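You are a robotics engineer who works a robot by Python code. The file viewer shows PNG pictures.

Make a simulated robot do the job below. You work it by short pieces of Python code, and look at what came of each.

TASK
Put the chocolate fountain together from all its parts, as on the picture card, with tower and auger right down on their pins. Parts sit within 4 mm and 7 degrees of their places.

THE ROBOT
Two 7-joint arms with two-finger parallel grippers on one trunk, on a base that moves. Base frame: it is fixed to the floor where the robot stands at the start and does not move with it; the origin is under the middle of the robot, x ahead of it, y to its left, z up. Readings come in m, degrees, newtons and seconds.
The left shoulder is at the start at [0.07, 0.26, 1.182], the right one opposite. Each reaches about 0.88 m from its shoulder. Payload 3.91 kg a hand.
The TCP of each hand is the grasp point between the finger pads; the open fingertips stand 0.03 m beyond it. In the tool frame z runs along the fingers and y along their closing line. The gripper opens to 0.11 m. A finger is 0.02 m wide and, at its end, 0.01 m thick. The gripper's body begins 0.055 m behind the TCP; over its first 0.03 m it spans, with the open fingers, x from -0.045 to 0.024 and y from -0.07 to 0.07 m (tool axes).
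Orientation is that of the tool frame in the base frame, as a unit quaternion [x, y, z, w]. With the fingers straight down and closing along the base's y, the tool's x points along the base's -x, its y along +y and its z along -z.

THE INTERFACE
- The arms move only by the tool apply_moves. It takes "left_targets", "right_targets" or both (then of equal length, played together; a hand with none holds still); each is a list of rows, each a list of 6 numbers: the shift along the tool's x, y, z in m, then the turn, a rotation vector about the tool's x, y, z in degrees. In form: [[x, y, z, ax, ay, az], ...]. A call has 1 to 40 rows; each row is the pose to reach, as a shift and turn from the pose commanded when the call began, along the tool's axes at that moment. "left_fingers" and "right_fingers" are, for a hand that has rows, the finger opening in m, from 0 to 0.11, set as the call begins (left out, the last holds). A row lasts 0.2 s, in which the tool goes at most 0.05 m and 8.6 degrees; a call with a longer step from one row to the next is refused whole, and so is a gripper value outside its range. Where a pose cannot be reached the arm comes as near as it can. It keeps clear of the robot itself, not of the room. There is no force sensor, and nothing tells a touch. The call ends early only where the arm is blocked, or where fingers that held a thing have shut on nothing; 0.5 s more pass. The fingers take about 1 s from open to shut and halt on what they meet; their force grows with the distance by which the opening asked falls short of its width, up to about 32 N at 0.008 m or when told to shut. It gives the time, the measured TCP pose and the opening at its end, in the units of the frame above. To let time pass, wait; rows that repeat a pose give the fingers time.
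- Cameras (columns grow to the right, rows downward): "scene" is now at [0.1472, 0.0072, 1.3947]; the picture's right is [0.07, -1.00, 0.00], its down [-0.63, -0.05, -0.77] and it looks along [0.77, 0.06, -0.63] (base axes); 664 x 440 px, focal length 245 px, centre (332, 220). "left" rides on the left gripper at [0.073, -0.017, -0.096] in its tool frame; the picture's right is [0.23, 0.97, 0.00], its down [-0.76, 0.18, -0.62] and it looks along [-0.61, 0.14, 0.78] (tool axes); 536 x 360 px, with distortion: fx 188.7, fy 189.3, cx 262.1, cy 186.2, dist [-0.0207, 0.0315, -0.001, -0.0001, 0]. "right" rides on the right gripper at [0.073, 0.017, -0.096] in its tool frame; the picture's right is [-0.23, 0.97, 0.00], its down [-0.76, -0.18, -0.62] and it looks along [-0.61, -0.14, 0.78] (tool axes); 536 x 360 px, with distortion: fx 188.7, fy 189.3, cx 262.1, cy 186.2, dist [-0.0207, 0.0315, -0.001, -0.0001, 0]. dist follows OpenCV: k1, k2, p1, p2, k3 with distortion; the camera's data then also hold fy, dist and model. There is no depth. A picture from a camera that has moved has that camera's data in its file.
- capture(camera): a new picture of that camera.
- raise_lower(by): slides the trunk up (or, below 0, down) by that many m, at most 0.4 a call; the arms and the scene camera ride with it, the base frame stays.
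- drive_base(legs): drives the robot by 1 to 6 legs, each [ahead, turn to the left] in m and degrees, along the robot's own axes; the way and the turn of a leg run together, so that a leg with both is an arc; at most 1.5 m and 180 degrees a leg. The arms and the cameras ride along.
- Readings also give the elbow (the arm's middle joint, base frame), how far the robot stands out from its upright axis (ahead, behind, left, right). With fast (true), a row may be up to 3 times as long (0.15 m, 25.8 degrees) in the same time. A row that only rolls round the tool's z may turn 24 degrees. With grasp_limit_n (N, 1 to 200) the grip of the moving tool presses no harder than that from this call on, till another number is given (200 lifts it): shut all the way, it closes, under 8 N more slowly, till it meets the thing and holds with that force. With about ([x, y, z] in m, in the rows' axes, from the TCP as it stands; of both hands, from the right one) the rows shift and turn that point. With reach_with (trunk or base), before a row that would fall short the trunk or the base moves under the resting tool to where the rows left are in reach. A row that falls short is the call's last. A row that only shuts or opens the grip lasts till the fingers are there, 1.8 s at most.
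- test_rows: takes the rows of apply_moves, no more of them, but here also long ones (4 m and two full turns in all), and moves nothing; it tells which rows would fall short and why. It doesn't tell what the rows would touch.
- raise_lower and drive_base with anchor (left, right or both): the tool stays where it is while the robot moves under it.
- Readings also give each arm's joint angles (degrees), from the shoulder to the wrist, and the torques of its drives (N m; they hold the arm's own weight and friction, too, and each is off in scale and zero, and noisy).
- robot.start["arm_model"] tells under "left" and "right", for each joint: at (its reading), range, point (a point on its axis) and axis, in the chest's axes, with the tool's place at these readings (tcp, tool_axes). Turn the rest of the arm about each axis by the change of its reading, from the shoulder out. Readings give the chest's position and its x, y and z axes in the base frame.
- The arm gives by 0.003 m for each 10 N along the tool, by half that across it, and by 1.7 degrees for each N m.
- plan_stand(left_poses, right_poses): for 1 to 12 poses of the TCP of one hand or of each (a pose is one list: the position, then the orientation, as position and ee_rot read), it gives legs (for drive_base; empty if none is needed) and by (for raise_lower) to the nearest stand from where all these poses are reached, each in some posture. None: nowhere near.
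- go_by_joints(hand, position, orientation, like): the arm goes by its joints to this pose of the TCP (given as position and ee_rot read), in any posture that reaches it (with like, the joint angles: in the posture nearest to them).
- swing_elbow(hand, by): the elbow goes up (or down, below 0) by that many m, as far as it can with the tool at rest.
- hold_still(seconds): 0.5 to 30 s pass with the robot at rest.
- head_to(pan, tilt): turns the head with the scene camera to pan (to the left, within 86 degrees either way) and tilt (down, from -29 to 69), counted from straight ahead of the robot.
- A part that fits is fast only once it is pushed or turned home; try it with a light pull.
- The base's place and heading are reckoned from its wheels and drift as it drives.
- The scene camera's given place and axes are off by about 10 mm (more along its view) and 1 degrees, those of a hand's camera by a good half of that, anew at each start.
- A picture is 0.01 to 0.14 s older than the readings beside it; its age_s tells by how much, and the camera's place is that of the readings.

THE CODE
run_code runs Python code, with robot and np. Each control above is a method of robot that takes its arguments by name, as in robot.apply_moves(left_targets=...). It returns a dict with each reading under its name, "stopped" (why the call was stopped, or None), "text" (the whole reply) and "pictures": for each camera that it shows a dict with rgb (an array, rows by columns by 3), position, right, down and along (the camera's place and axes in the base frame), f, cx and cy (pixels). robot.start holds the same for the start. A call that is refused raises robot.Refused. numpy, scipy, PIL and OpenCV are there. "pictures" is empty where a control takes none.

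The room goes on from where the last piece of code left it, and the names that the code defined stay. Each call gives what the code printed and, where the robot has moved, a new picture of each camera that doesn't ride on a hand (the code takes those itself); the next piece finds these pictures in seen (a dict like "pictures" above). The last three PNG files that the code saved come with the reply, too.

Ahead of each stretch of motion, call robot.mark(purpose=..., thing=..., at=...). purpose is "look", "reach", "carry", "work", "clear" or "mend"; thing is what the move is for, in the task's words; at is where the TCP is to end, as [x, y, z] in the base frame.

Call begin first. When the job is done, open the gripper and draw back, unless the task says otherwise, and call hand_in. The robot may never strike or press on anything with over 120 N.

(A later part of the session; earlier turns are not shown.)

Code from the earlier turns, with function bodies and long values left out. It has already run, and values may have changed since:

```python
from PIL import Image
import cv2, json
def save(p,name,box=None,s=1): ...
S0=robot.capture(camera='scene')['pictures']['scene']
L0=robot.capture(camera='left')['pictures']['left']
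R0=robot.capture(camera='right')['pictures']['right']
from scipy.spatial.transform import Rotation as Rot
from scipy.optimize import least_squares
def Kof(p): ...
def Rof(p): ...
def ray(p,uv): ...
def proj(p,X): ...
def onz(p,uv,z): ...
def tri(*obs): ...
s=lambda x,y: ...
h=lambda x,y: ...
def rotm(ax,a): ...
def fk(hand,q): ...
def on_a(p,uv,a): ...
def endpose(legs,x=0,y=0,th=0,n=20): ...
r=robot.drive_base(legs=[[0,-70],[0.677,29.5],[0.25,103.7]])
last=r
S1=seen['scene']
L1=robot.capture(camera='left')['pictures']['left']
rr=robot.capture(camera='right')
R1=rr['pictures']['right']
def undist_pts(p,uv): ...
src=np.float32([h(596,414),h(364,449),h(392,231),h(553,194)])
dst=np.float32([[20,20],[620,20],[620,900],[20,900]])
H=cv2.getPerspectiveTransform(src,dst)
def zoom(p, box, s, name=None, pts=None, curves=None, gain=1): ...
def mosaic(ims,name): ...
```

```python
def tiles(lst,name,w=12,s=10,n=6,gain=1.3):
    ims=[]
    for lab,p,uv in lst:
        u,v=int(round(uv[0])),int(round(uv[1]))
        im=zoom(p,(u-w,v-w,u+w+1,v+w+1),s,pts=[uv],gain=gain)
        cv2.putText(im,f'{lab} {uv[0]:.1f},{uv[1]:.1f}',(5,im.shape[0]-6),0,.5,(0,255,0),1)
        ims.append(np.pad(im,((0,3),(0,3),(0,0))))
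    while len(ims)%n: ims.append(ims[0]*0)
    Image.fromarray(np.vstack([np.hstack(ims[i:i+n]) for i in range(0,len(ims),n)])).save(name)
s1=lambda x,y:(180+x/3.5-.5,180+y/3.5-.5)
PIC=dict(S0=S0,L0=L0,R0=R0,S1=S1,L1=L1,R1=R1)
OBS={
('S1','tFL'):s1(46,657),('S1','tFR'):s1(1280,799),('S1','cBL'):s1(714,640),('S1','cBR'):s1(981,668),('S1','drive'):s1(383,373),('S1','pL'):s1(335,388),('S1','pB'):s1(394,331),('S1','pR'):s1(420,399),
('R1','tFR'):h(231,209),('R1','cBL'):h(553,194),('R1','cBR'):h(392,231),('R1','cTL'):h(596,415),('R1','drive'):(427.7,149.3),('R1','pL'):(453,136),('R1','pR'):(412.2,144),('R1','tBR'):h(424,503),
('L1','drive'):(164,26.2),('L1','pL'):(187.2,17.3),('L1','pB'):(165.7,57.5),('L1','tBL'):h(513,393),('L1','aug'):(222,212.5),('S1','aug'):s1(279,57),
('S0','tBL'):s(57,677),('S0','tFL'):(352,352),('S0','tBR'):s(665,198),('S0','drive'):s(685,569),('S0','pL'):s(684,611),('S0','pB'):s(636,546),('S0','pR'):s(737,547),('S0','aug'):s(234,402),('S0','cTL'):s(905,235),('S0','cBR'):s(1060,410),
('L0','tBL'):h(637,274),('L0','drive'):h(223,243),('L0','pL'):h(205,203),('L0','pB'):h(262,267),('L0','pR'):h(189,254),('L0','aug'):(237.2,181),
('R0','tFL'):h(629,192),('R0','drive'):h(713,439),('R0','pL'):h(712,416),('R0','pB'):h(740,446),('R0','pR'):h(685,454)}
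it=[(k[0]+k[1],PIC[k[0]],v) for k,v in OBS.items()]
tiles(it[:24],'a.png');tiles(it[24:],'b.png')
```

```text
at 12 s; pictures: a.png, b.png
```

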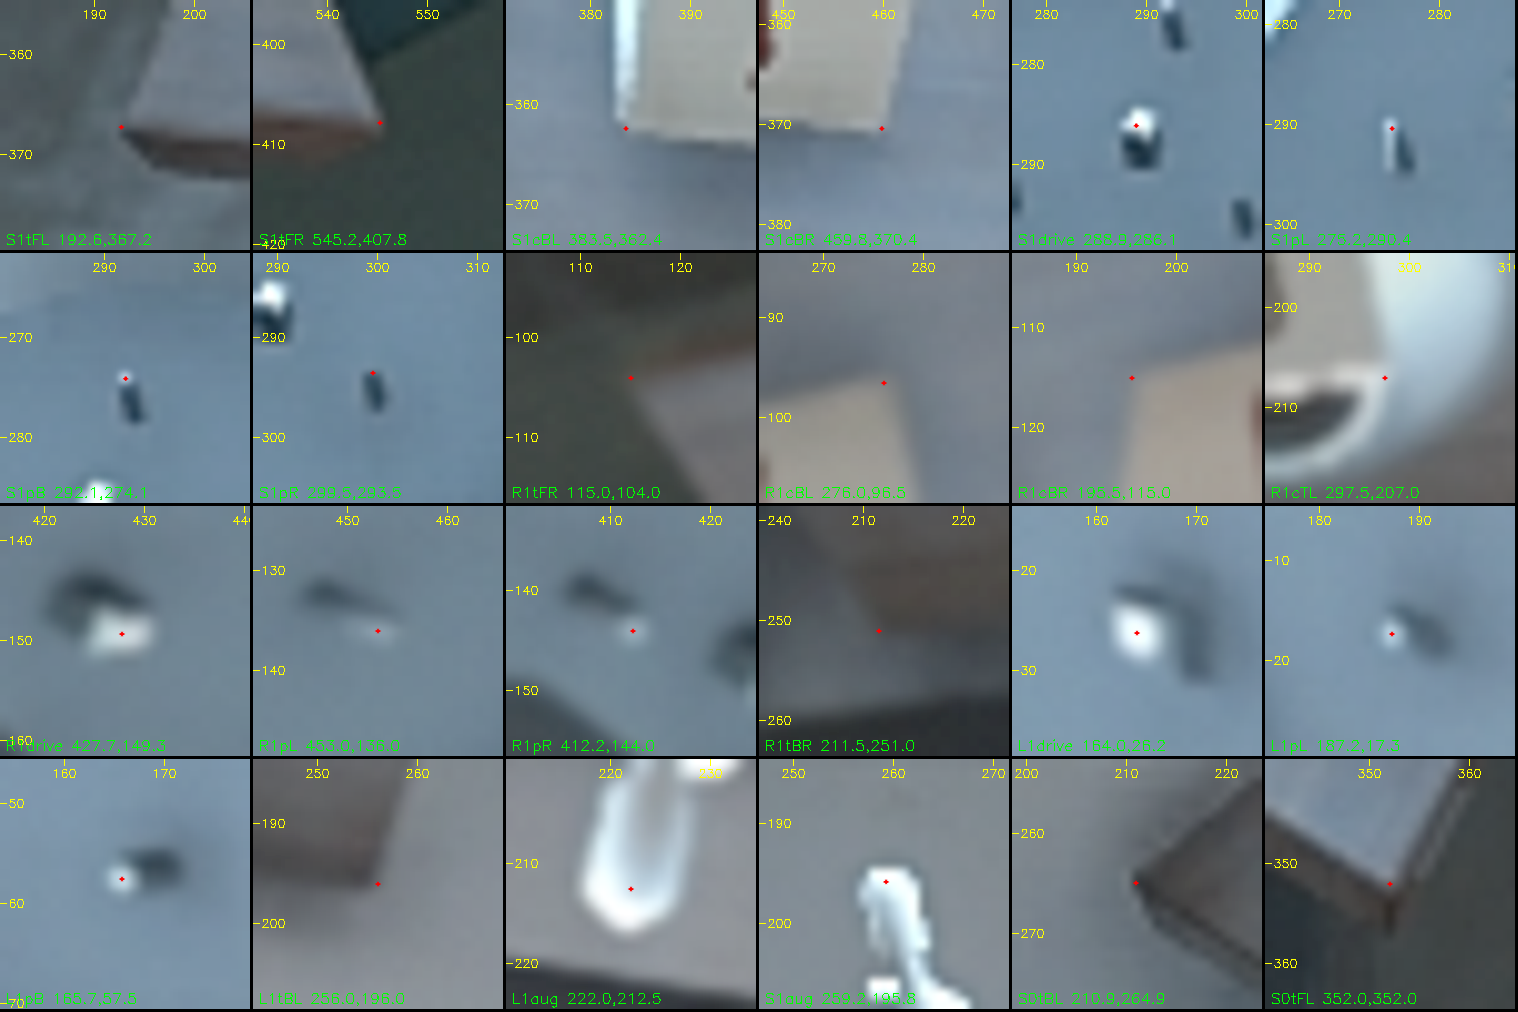

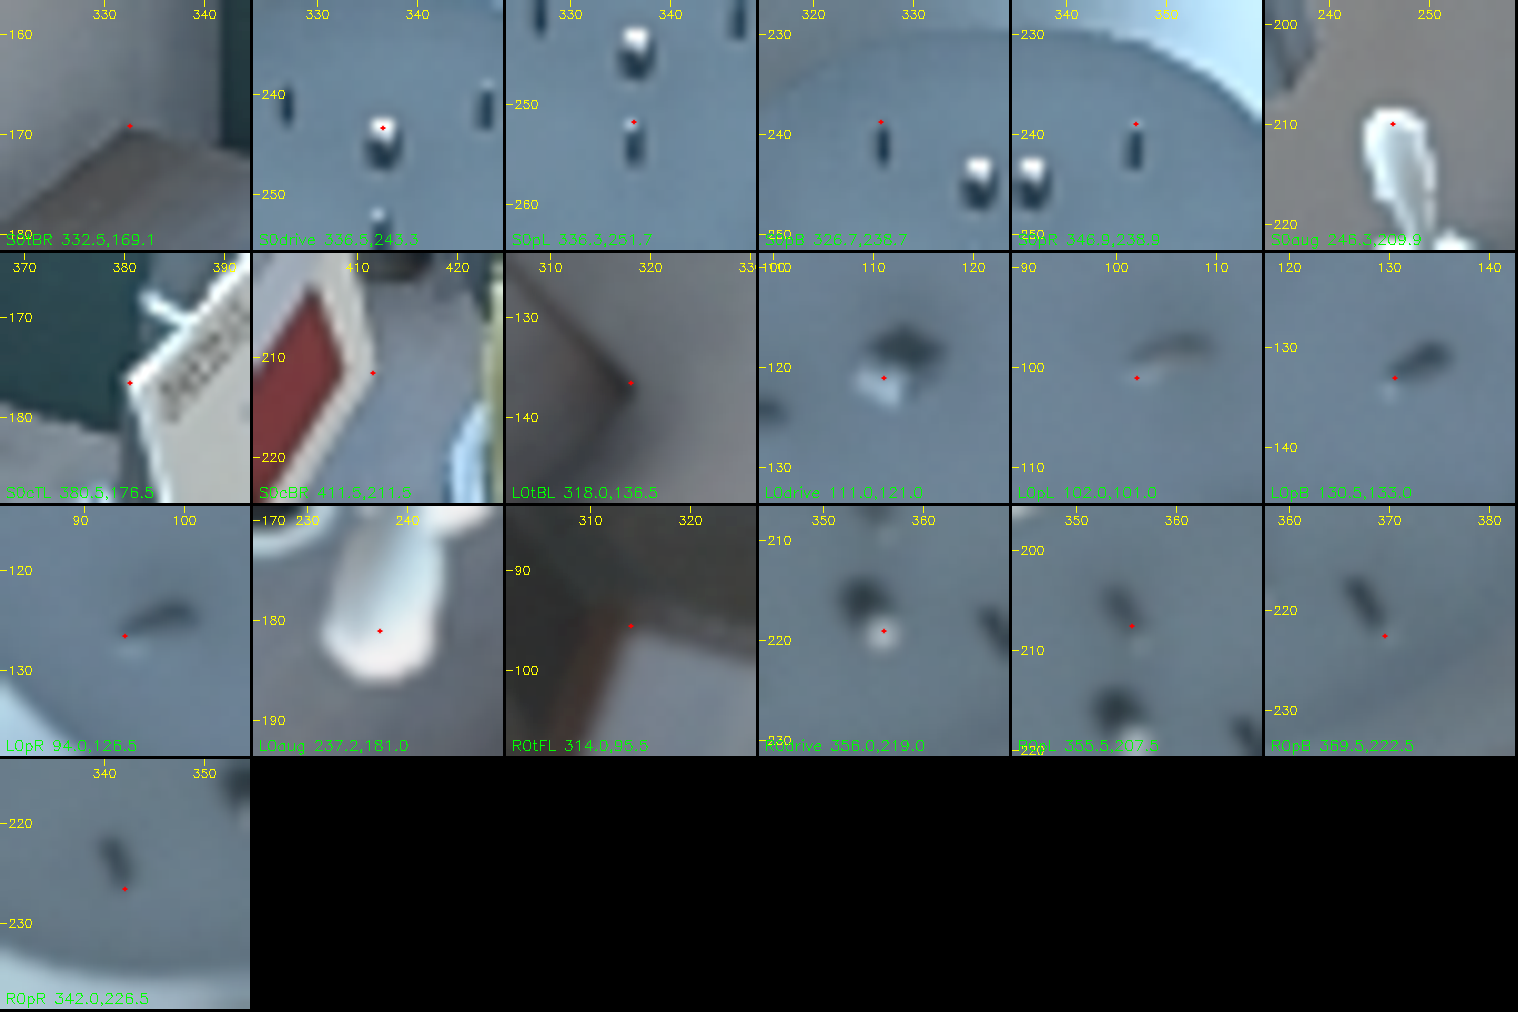

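```python
OBS.update({('S1','drive'):(289.3,285.6),('S1','pR'):(299.3,292.9),('R1','cBL'):(276.6,95.6),('R1','cBR'):(195.5,114.4),('R1','tBR'):(211.8,250.5),('L1','aug'):(222,213.2),('S1','aug'):(259.5,195.5),
('S0','tBR'):(333.2,169.2),('S0','aug'):(246.3,209.5),('L0','drive'):(110.8,121.8),('L0','pL'):(102.7,100.8),('L0','pB'):(130,134.3),('L0','pR'):(94.6,127.9),('L0','aug'):(237,182),('R0','pL'):(356.3,208.5),('L0','tBL'):(318.5,137.3),('S0','tFL'):(352.2,352.8),('R0','tFL'):(314.3,96.0)})
def pose(r,hand): return np.array(r[hand+'_position']),Rot.from_quat(r[hand+'_ee_rot']).as_matrix()
def fingerwire(P,R,op):
    cs=[]
    for sg in(1,-1):
        y0=sg*op/2;y1=sg*(op/2+.01)
        for c in ([(-.01,y0,-.03),(-.01,y0,.03),(.01,y0,.03),(.01,y0,-.03)],[(-.01,y0,.03),(-.01,y1,.03),(.01,y1,.03),(.01,y0,.03)]):
            cs.append(np.array(c)@R.T+P)
    return cs
ims=[]
for hand,p,bs in(('left',L1,[(150,120,210,180),(320,152,380,212)]),('right',R0,[(150,157,210,217),(335,120,395,180)])):
    P,R=pose(last if hand=='left' else robot.start,hand)
    for b in bs: ims.append(zoom(p,b,12,curves=[proj(p,c) for c in fingerwire(P,R,.11)],gain=1.5))
mosaic(ims[:2],'a.png');mosaic(ims[2:],'b.png')
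mosaic([zoom(S1,(155,165,255,220),8,curves=[proj(S1,c) for c in fingerwire(*pose(last,'left'),.11)]),zoom(S0,(365,260,495,330),6,curves=[proj(S0,c) for c in fingerwire(*pose(robot.start,'right'),.11)])],'c.png')
```

```text
at 12 s; pictures: a.png, b.png, c.png
```

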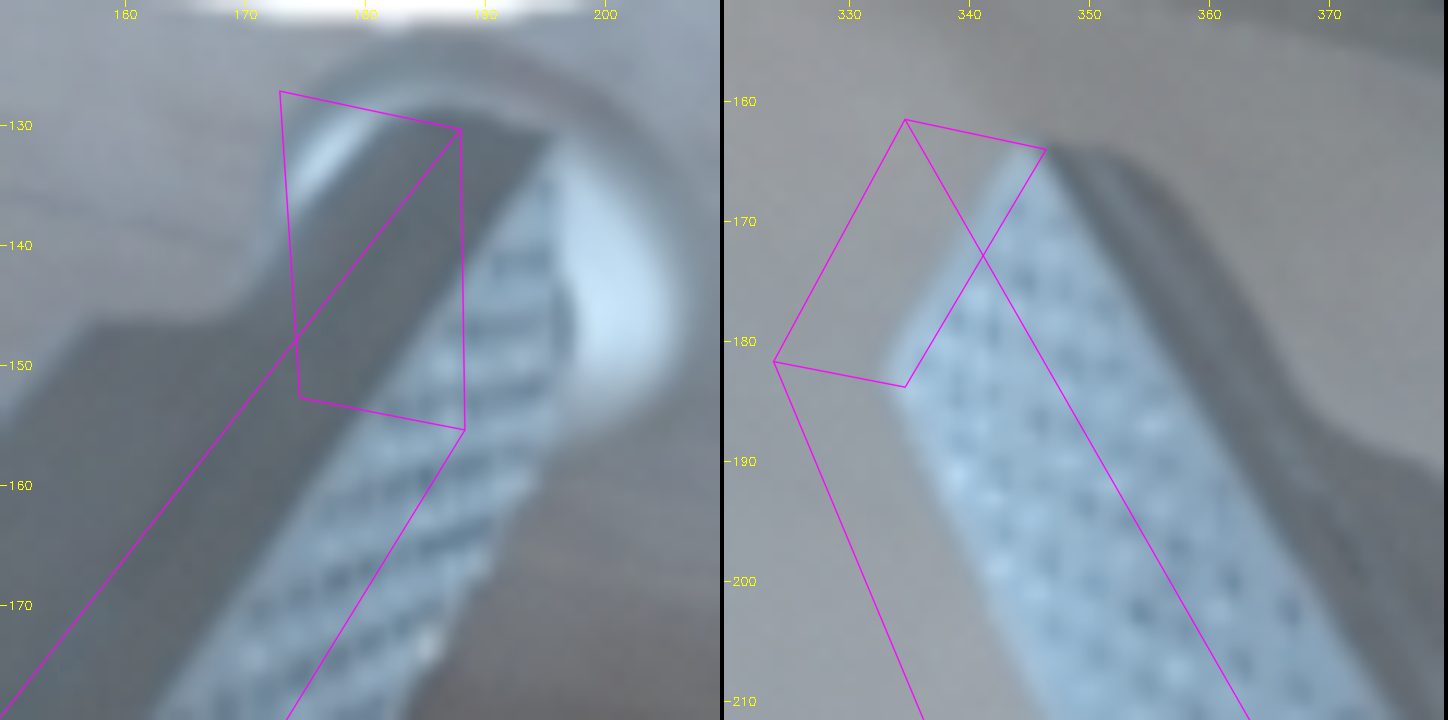

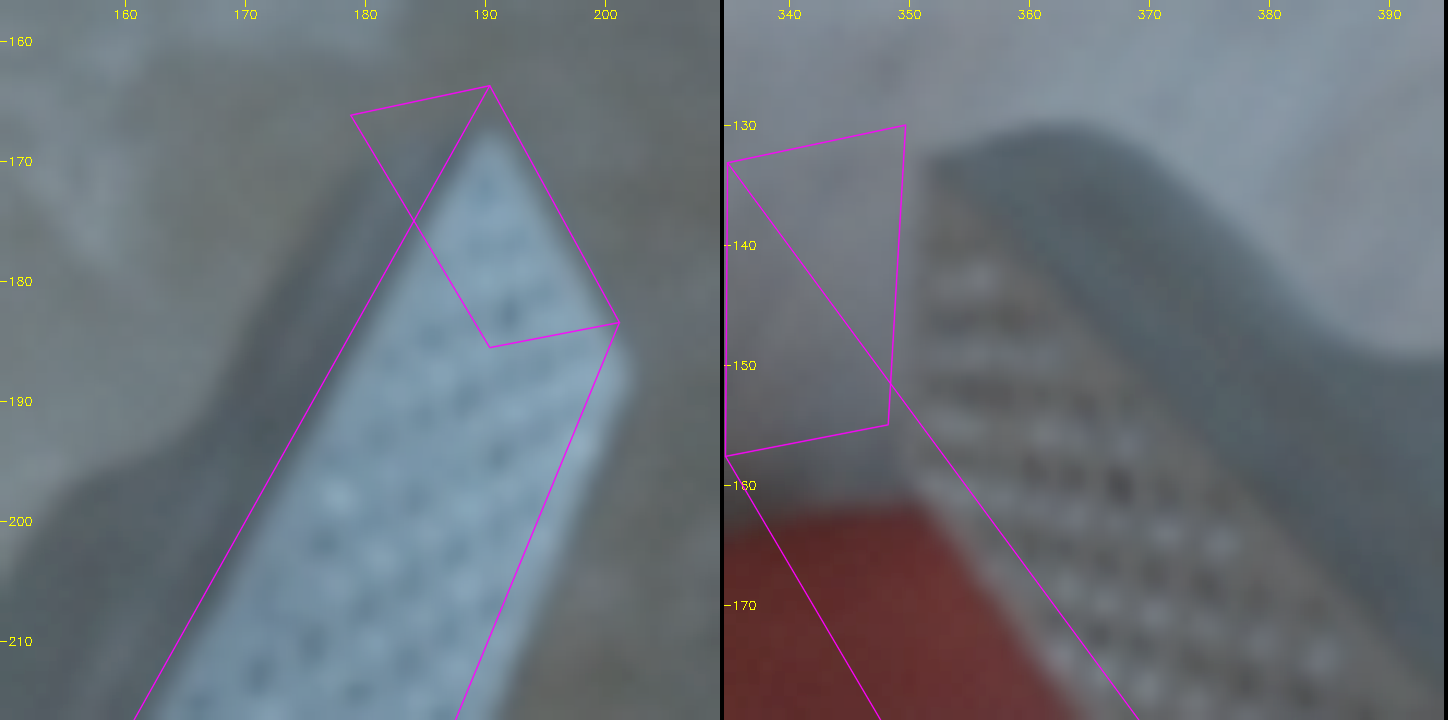

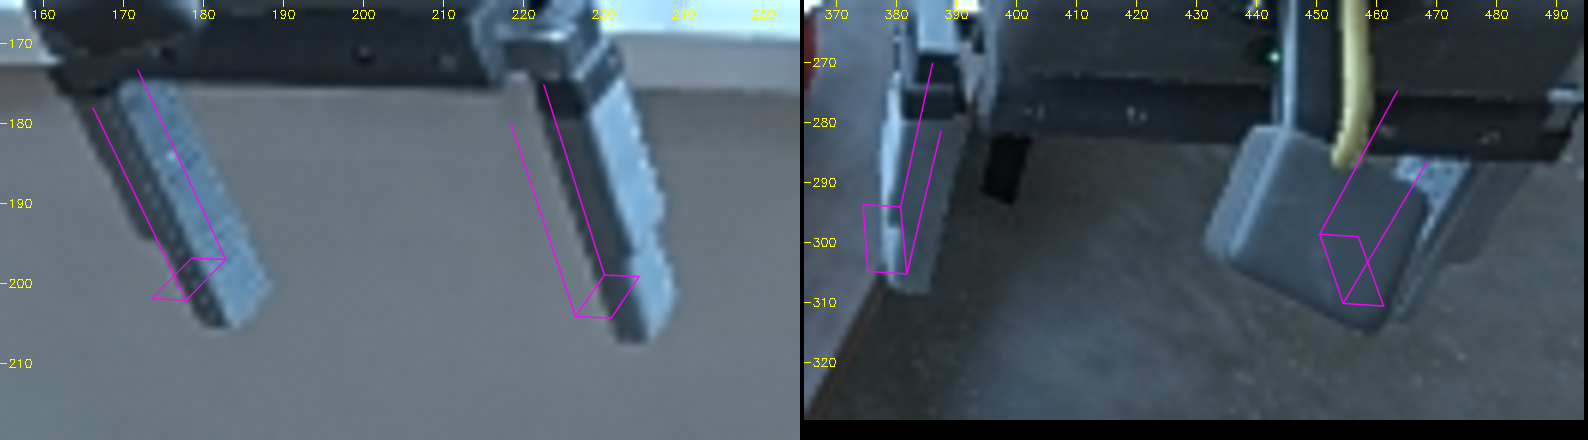

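```python
def Rz(d): return Rot.from_euler('z',d,degrees=True).as_matrix()
def Rv(v): return Rot.from_rotvec(np.radians(v)).as_matrix()
WR=Rz(66.0);WO=np.array([0.5975,-0.5125,0])
toW=lambda X:(np.array(X)-WO)@WR
toB=lambda X:np.array(X)@WR.T+WO
def poseW(r,hand):
    P,R=pose(r,hand);return toW(P),WR.T@R
PAR={}  # name -> [value, prior, sigma]
def addp(n,v,sg): v=np.atleast_1d(np.array(v,float));PAR[n]=[v.copy(),v.copy(),np.ones(len(v))*sg]
addp('mS',np.zeros(6),np.array([.008,.008,.015,1,1,1]))
for c in 'LR': addp('m'+c,np.zeros(6),np.array([.005,.005,.008,.7,.7,.7]))
addp('st0',np.zeros(3),np.array([.05,.05,5]))
addp('fing',[.0105,.03,0],np.array([.0005,.0007,.0003]));addp('screw',[.024,.025,.055,-.065,0],np.array([.001,.05,.05,.05,.0003]))
VIEW={}
def addview(n,p,rd,stand=1):
    PIC[n]=p;VIEW[n]=dict(stand=stand,rd=rd,P=toW(p['position']),R=WR.T@Rof(p));addp('v'+n,np.zeros(6),np.array([.0006]*3+[.1]*3))
for n in list(PIC): addview(n,PIC[n],robot.start if n[1]=='0' else last,int(n[1]))
def cur(): return {k:v[0] for k,v in PAR.items()}
def cam(n,V=None,local=False):
    V=V or cur();w=VIEW[n];m=V['m'+n[0]]
    P=w['P']+w['R']@m[:3];R=w['R']@Rv(m[3:])
    if not local:
        e=V['v'+n];P=P+e[:3];R=Rv(e[3:])@R
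        if w['stand']!=1:
            t=V['st%d'%w['stand']];Q=Rz(t[2]);P=Q@P+[t[0],t[1],0];R=Q@R
    return P,R
def pj(p,PR,X):
    c=(np.atleast_2d(X)-PR[0])@PR[1];x=c[:,0]/c[:,2];y=c[:,1]/c[:,2]
    if 'dist' in p:
        k1,k2,p1,p2,_=p['dist'];r2=x*x+y*y;f=1+k1*r2+k2*r2*r2
        x,y=x*f+2*p1*x*y+p2*(r2+2*x*x),y*f+p1*(r2+2*y*y)+2*p2*x*y
    return np.stack([x*p['f']+p['cx'],y*p.get('fy',p['f'])+p['cy']],1)
def C(n):
    P,R=cam(n);q=dict(PIC[n]);q.update(position=P,right=R[:,0],down=R[:,1],along=R[:,2]);return q
FOBS=[('L0','left',1,-1,(196.3,131)),('L0','left',-1,-1,(196,158)),('L0','left',1,1,(344.8,162.3)),('L0','left',-1,1,(332.8,183)),
('R0','right',1,-1,(190.3,166.8)),('R0','right',-1,-1,(202.8,187.5)),('R0','right',1,1,(351,132.5)),('R0','right',-1,1,(349.3,159.5)),
('S1','left',1,1,(183.6,205.8)),('S1','left',-1,1,(188.7,200.5)),('S1','left',1,-1,(232,207.5)),('S0','right',1,1,(385.5,308.7))]
SCR={'L0':('left',[h(271,466),h(429,489),h(754,534),h(872,552)]),'R0':('right',[h(193,607),h(333,588),h(740,543),h(966,524)])}
addp('zt',.75,1);addp('base',[.53,.2],1);addp('pins',[.035,0,.85,.85],np.array([1,100,1,1]))
for n in('tFL','tFR','tBL','tBR','cBL','cBR'):
    k=[k for k in OBS if k[1]==n][0];addp(n,onz(C(k[0]),OBS[k],.75)[:2],1)
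addp('cTL',onz(C('R1'),OBS['R1','cTL'],.97),1);addp('aug',onz(C('L1'),OBS['L1','aug'],.98),1)
def feat(n,V=None):
    V=V or cur()
    if n=='drive': return np.r_[V['base'],V['pins'][3]]
    if n in('pB','pL','pR'):
        a=np.radians(V['pins'][1]+{'pB':0,'pL':120,'pR':240}[n]);return np.r_[V['base']+V['pins'][0]*np.array([np.cos(a),np.sin(a)]),V['pins'][2]]
    if n in FEATF: return FEATF[n](V)
    return np.r_[V[n],V['zt']] if len(V[n])==2 else V[n]
FEATF={};CIRC={};COBS={};SIG={'aug':1.0,'cTL':.8}
def resid(V,detail=False):
    out={};cams={n:cam(n,V) for n in ACT}
    for (v,f),uv in OBS.items():
        if v in cams: out[v,f]=(pj(PIC[v],cams[v],feat(f,V))[0]-uv)/SIG.get(f,.4)
    for i,(v,hand,sx,sy,uv) in enumerate(FOBS):
        P,R=VIEW[v].setdefault('p'+hand,None) or VIEW[v].__setitem__('p'+hand,poseW(VIEW[v]['rd'],hand)) or VIEW[v]['p'+hand]
        X=P+R@[sx*V['fing'][0],sy*(VIEW[v]['rd'][hand+'_opening']/2+V['fing'][2]),V['fing'][1]]
        out[v,'f%d'%i]=(pj(PIC[v],cam(v,V,True),X)[0]-uv)/.7
    for v,(hand,uvs) in SCR.items():
        P,R=VIEW[v]['p'+hand];x,a,b,z,y0=V['screw']
        X=np.array([[x,y+y0,z] for y in(-b,-a,a,b)])@R.T+P
        out[v,'scr']=((pj(PIC[v],cam(v,V,True),X)-uvs)/1.).ravel()
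    for (v,c),d in COBS.items():
        if v not in cams: continue
        cx,cy,cz,rad=CIRC[c](V);P,R=cams[v];dirs=d['n']@R.T;X=P+dirs*((cz-P[2])/dirs[:,2])[:,None]
        e=X[:,:2]-[cx,cy];a=np.arctan2(e[:,1],e[:,0])
        f=lambda a:pj(PIC[v],(P,R),np.c_[cx+rad*np.cos(a),cy+rad*np.sin(a),np.full(len(a),cz)])
        q=f(a);t=f(a+.01)-q;t/=np.linalg.norm(t,axis=1)[:,None];dd=d['uv']-q
        out[v,c]=(dd[:,0]*t[:,1]-dd[:,1]*t[:,0])/(.3*np.sqrt(max(1,len(a)/8)))
    return out if detail else np.concatenate(list(out.values()))
def solve(keys=None,show=True):
    global ACT
    ACT=sorted({k[0] for k in list(OBS)+list(COBS)})
    keys=keys or [k for k in PAR if not(k[0]=='v' and k[1:] in VIEW and k[1:] not in ACT)]
    V=cur();idx=np.cumsum([0]+[len(PAR[k][0]) for k in keys])
    x0=np.concatenate([PAR[k][0] for k in keys]);pr=np.concatenate([PAR[k][1] for k in keys]);sg=np.concatenate([PAR[k][2] for k in keys])
    def fun(x):
        for i,k in enumerate(keys): V[k]=x[idx[i]:idx[i+1]]
        e=resid(V);e=np.sign(e)*np.sqrt(2*4*(np.sqrt(1+e*e/4)-1))
        return np.r_[e,(x-pr)/sg]
    r=least_squares(fun,x0,x_scale='jac',max_nfev=25,diff_step=None)
    sd=np.sqrt(np.diag(np.linalg.inv(r.jac.T@r.jac)))
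    for i,k in enumerate(keys):
        PAR[k][0]=r.x[idx[i]:idx[i+1]].copy()
        if show and k[0]!='v': print(k,PAR[k][0],'+-',sd[idx[i]:idx[i+1]])
    print('cost',r.cost,len(r.fun),{k:np.sqrt((e**2).mean()).round(1) for k,e in resid(cur(),True).items() if np.sqrt((e**2).mean())>1.3})
solve()
```

```text
mS [ 0.0023 -0.0067 -0.0001 -0.2131 -1.174   0.4622] +- [0.0018 0.0017 0.0014 0.167  0.1746 0.1158]
mL [-0.0057 -0.0005  0.0037 -0.2648 -0.6417 -0.1035] +- [0.0006 0.0007 0.001  0.2177 0.1959 0.1374]
mR [-0.0053 -0.0024  0.0124  0.41   -0.0241  0.1303] +- [0.0004 0.0007 0.0009 0.1935 0.1526 0.1141]
st0 [-0.0154  0.006   1.9571] +- [0.0014 0.0024 0.1556]
fing [0.0103 0.0299 0.0003] +- [0.0002 0.0007 0.0003]
screw [ 0.0241  0.025   0.0456 -0.0637  0.0001] +- [0.0007 0.0004 0.0007 0.001  0.0002]
zt [0.7364] +- [0.0025]
base [0.5308 0.1619] +- [0.0013 0.0009]
pins [ 0.037  -2.0507  0.8547  0.8534] +- [0.0002 0.3562 0.0018 0.0018]
tFL [0.358  0.3829] +- [0.0014 0.0015]
tFR [ 0.3407 -0.4321] +- [0.0018 0.0028]
tBL [0.9214 0.372 ] +- [0.0029 0.0021]
tBR [ 0.9024 -0.4438] +- [0.0045 0.0036]
cBL [ 0.4044 -0.089 ] +- [0.0014 0.0012]
cBR [ 0.4009 -0.2722] +- [0.0016 0.0019]
cTL [ 0.5006 -0.0919  0.9733] +- [0.0027 0.0013 0.0028]
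aug [0.7534 0.2869 0.9844] +- [0.0024 0.0017 0.0025]
cost 26.09815454066812 216 {('L0', 'f1'): np.float64(1.4)}
at 12 s; pictures: none, as the robot has not moved
```

```python
from scipy.ndimage import map_coordinates,gaussian_filter1d
def circ3(c,n=60,a0=0,a1=360):
    a=np.radians(np.linspace(a0,a1,n));return np.c_[c[0]+c[3]*np.cos(a),c[1]+c[3]*np.sin(a),np.full(n,c[2])]
print('tower',tri((C('S0'),s(950,113)),(C('S1'),s1(1143,299))))
print('small',tri((C('S0'),s(410,532)),(C('L0'),h(450,330))))
print('big',tri((C('S0'),s(682,360)),(C('L1'),h(68,167))))
print('mid',tri((C('S0'),s(773,250)),(C('R1'),h(437,450))))
print('crown',tri((C('S1'),s1(1121,631)),(C('R1'),h(322,277))))
mosaic([zoom(S1,(475,250,525,330),8),zoom(S1,(478,340,522,382),10),zoom(R1,(140,118,184,160),10)],'a.png')
mosaic([zoom(S0,(265,225,302,258),12),zoom(S0,(312,170,374,220),10),zoom(L1,(0,10,115,130),4)],'b.png')
```

```text
tower (array([ 0.5656, -0.3663,  0.9401]), [array([0.1, 0.1]), array([ 0. , -0.2])])
small (array([0.7643, 0.1677, 0.7797]), [array([-0.3,  0.4]), array([-0.4,  0.5])])
big (array([ 0.6812, -0.0954,  0.8041]), [array([ 0.2, -0.2]), array([1.2, 0.5])])
mid (array([ 0.7177, -0.3367,  0.7766]), [array([-0.1, -0.1]), array([ 0. , -0.2])])
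crown (array([ 0.426 , -0.3672,  0.755 ]), [array([ 0.2, -0.2]), array([ 0.2, -0.2])])
at 12 s; pictures: a.png, b.png
```

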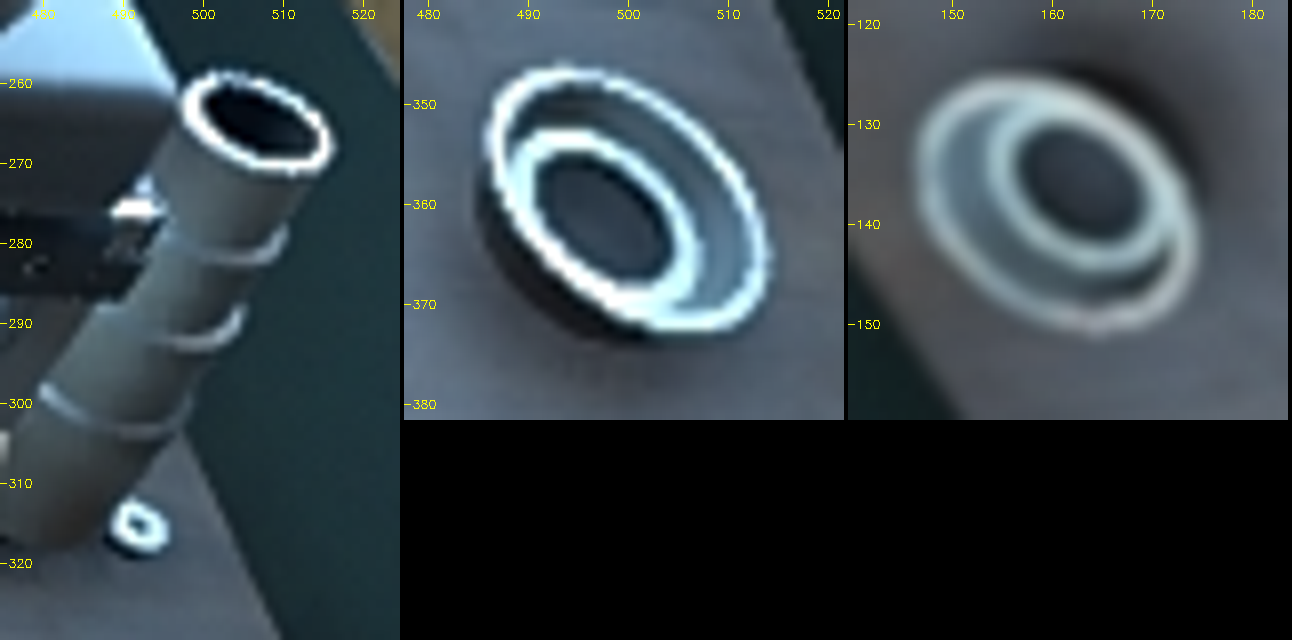

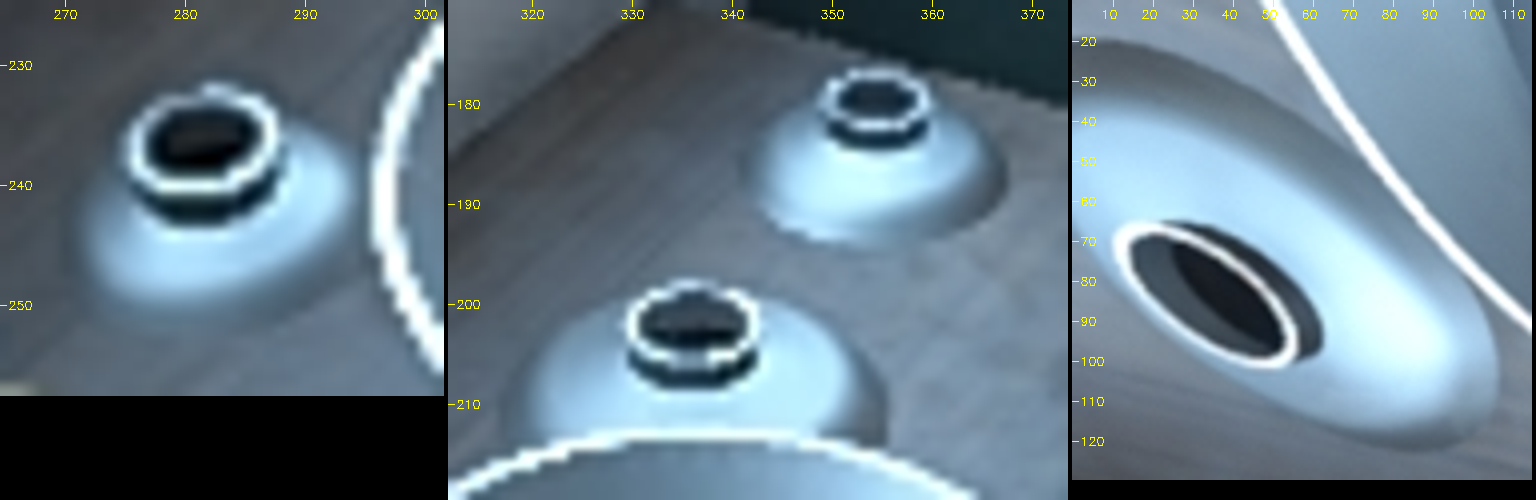

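```python
def gray(p): return p['rgb'].astype(float).mean(2)
def ridge(p,X3,w=3,minc=25,mode='ridge',mask=None):
    G=gray(p);q=proj(p,X3);t=np.gradient(q,axis=0);t/=np.linalg.norm(t,axis=1)[:,None];nr=np.c_[t[:,1],-t[:,0]]
    ss=np.arange(-w-2.5,w+2.51,.1);out=[]
    for a,n in zip(q,nr):
        if not(w+3<a[0]<G.shape[1]-w-3 and w+3<a[1]<G.shape[0]-w-3): continue
        if mask is not None and not mask(a): continue
        pr=map_coordinates(G,[a[1]+ss*n[1],a[0]+ss*n[0]],order=1);pr=gaussian_filter1d(pr,6)
        k=25;sc=pr[k:-k]-np.maximum(pr[:-2*k],pr[2*k:]);i=sc.argmax()
        if sc[i]<minc or i in(0,len(sc)-1): continue
        d=np.gradient(pr);j=i+k;l=j-k+d[j-k:j].argmax();r_=j+d[j:j+k].argmin()
        out.append(a+n*(ss[l]+ss[r_])/2)
    return np.array(out).reshape(-1,2)
def setc(v,c,uv):
    p=PIC[v];n=cv2.undistortPoints(uv[None].astype(float),Kof(p),np.array(p.get('dist',np.zeros(5)),float)).reshape(-1,2)
    COBS[v,c]=dict(uv=uv,n=np.c_[n,np.ones(len(n))])
def trace(v,c,uv0=None,w=2.5,n=48,**kw):
    g=np.array(CIRC[c](cur()));p=C(v)
    if uv0 is not None: g[:2]=onz(p,uv0,g[2])[:2]
    uv=ridge(p,circ3(g,n),w,**kw)
    if len(uv)>4: setc(v,c,uv)
    return len(uv)
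def showc(keys,name,size=330):
    ims=[]
    for v,c in keys:
        p=C(v);q=proj(p,circ3(CIRC[c](cur())));m=(q.min(0)+q.max(0))/2;hw=int((q.max(0)-q.min(0)).max()/2+6)
        b=(int(m[0])-hw,int(m[1])-hw,int(m[0])+hw,int(m[1])+hw)
        im=zoom(p,b,size/(2*hw),pts=COBS.get((v,c),{}).get('uv'),curves=[q]);im=cv2.resize(im,(size,size))
        cv2.putText(im,v+c,(5,size-6),0,.5,(0,255,0),1);ims.append(im)
    n=min(5,len(ims))
    while len(ims)%n: ims.append(ims[0]*0)
    Image.fromarray(np.vstack([np.hstack(ims[i:i+n]) for i in range(0,len(ims),n)])).save(name)
addp('rim',[.895,.123],1);CIRC['rim']=lambda V:np.r_[V['base'],V['rim']]
for n,g in dict(tower=[.5656,-.3663,.940,.018],small=[.7643,.1677,.774,.021],big=[.69,-.11,.782,.025],mid=[.7177,-.3367,.7766,.023],crown=[.423,-.364,.762,.03]).items():
    addp(n,g,1);CIRC[n]=(lambda V,n=n:V[n])
for v in('S0','S1','L1','R1'): print(trace(v,'rim',w=5))
print(trace('S0','tower',s(950,113),1.5),trace('S1','tower',s1(1143,299)),trace('S0','small',s(410,532),1.5),trace('L0','small',h(450,330)),trace('S0','big',s(682,360),1.5),trace('L1','big',(35,84),4),trace('S0','mid',s(773,250),1.5),trace('R1','mid',h(437,450),mask=lambda a:a[1]>222),trace('S1','crown',s1(1121,631),1.5),trace('R1','crown',h(322,277),1.5))
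solve();showc(list(COBS),'a.png')
```

```text
37
43
17
6
21 48 44 42 35 44 35 24 25 24
mS [ 0.0014 -0.0068 -0.0006 -0.2241 -1.0834  0.4699] +- [0.0016 0.0013 0.0013 0.1261 0.153  0.1064]
mL [-0.0058 -0.0002  0.0037 -0.1429 -0.5968 -0.1467] +- [0.0005 0.0006 0.001  0.171  0.1621 0.1222]
mR [-0.0052 -0.0022  0.0124  0.5306 -0.0785  0.1688] +- [0.0004 0.0006 0.0009 0.1519 0.1362 0.1076]
st0 [-0.0156  0.0059  1.9491] +- [0.0013 0.0019 0.1415]
fing [0.0103 0.0299 0.0003] +- [0.0002 0.0007 0.0003]
screw [ 0.0239  0.025   0.0455 -0.0639  0.0001] +- [0.0006 0.0004 0.0007 0.0009 0.0002]
zt [0.7361] +- [0.0023]
base [0.5304 0.1617] +- [0.001  0.0007]
pins [ 0.037  -2.0602  0.8544  0.8531] +- [0.0002 0.3465 0.0017 0.0017]
tFL [0.3579 0.3831] +- [0.0012 0.0013]
tFR [ 0.3395 -0.4323] +- [0.0015 0.0025]
tBL [0.9205 0.3723] +- [0.0025 0.0018]
tBR [ 0.8998 -0.4434] +- [0.0037 0.0032]
cBL [ 0.4037 -0.089 ] +- [0.0012 0.0011]
cBR [ 0.3999 -0.2723] +- [0.0014 0.0018]
cTL [ 0.4999 -0.0921  0.9733] +- [0.0026 0.0013 0.0028]
aug [0.7532 0.287  0.9842] +- [0.0022 0.0016 0.0024]
rim [0.8801 0.1223] +- [0.0016 0.0003]
tower [ 0.5642 -0.3678  0.9405  0.0168] +- [0.002  0.0025 0.0022 0.0003]
small [0.7656 0.1645 0.7768 0.021 ] +- [0.0019 0.0017 0.0028 0.0003]
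big [ 0.6909 -0.1137  0.7869  0.0271] +- [0.0031 0.0057 0.005  0.0004]
mid [ 0.714  -0.3359  0.7777  0.0243] +- [0.0028 0.0025 0.0029 0.0006]
crown [ 0.425  -0.3657  0.7584  0.028 ] +- [0.0023 0.0042 0.0062 0.0005]
cost 77.61665939724546 683 {('L0', 'f1'): np.float64(1.5), ('S0', 'rim'): np.float64(2.8)}
at 12 s; pictures: a.png
```

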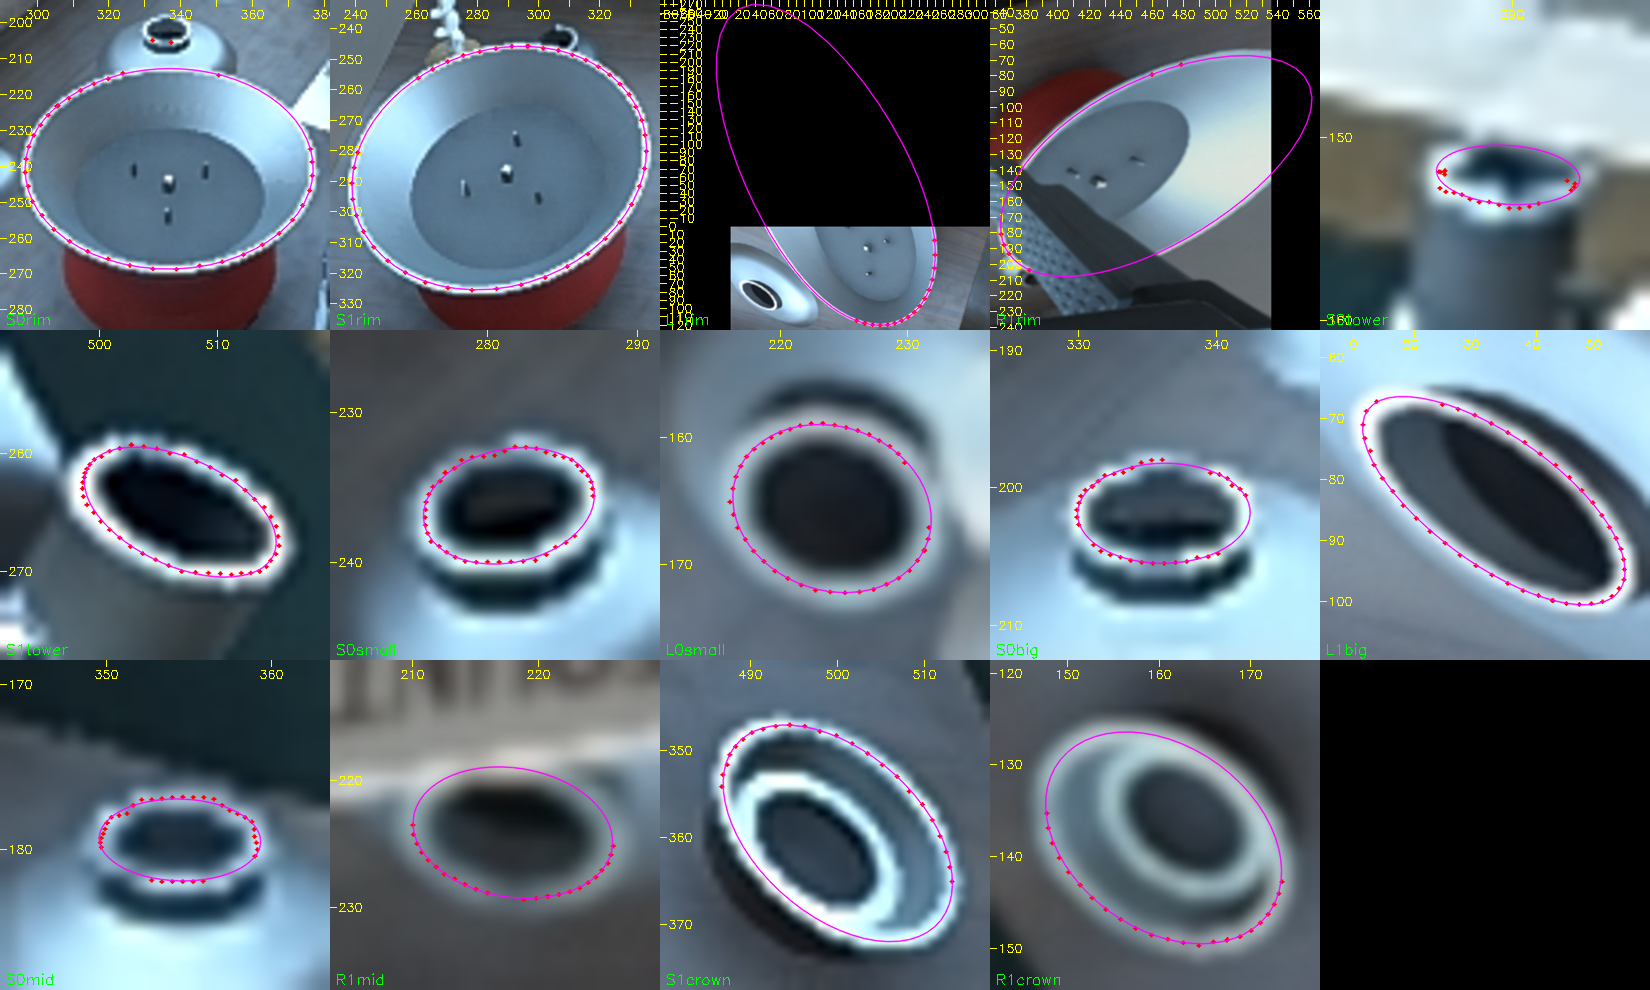

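```python
for v in('S0','S1','L1','R1','R0'): print(trace(v,'rim',w=1.5,n=90,minc=20),end=' ')
del COBS['S0','tower'];FEATF['towerc']=lambda V:V['tower'][:3];OBS['S0','towerc']=(389.7,152.3)
solve(show=False);V=cur();T=V['tower'];print(T)
for z in(.740,.744,.748):
    for v,uv in(('S1',(492,315.3)),('S0',(377.1,188.4))):
        e=onz(C(v),uv,z)[:2]-T[:2];print(z,v,np.hypot(*e).round(4),np.degrees(np.arctan2(e[1],e[0])).round(1))
steps=[(.736,.027),(.82,.027),(.86,.024),(.90,.021),(.9405,.018)]
a=zoom(S1,(465,250,525,330),10,curves=[proj(C('S1'),circ3([T[0],T[1],z,r_])) for z,r_ in steps],gain=1.5)
B=V['base']
b=zoom(S1,(230,235,345,350),7,curves=[proj(C('S1'),circ3([B[0],B[1],z,r_])) for z,r_ in[(.84,.083),(.736,.1)]])
mosaic([a,b],'a.png')
mosaic([zoom(S0,(265,165,375,260),9,curves=[proj(C('S0'),circ3([V[n][0],V[n][1],.736,r_])) for n,r_ in(('small',.048),('mid',.065),('big',.083))]),zoom(L0,(40,40,280,200),3,curves=[proj(C('L0'),circ3([V['small'][0],V['small'][1],.736,.048])),proj(C('L0'),circ3([B[0],B[1],.84,.083]))])],'b.png')
```

```text
72 81 49 33 28 cost 37.54739166147796 824 {('R1', 'pL'): np.float64(1.3), ('R0', 'pL'): np.float64(1.3), ('L0', 'f1'): np.float64(1.5)}
[ 0.5646 -0.3694  0.9398  0.017 ]
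0.74 S1 0.0397 -111.0
0.74 S0 0.0378 -2.0
0.744 S1 0.0384 -115.7
0.744 S0 0.036 7.6
0.748 S1 0.0373 -120.7
0.748 S0 0.0353 17.9
at 12 s; pictures: a.png, b.png
```

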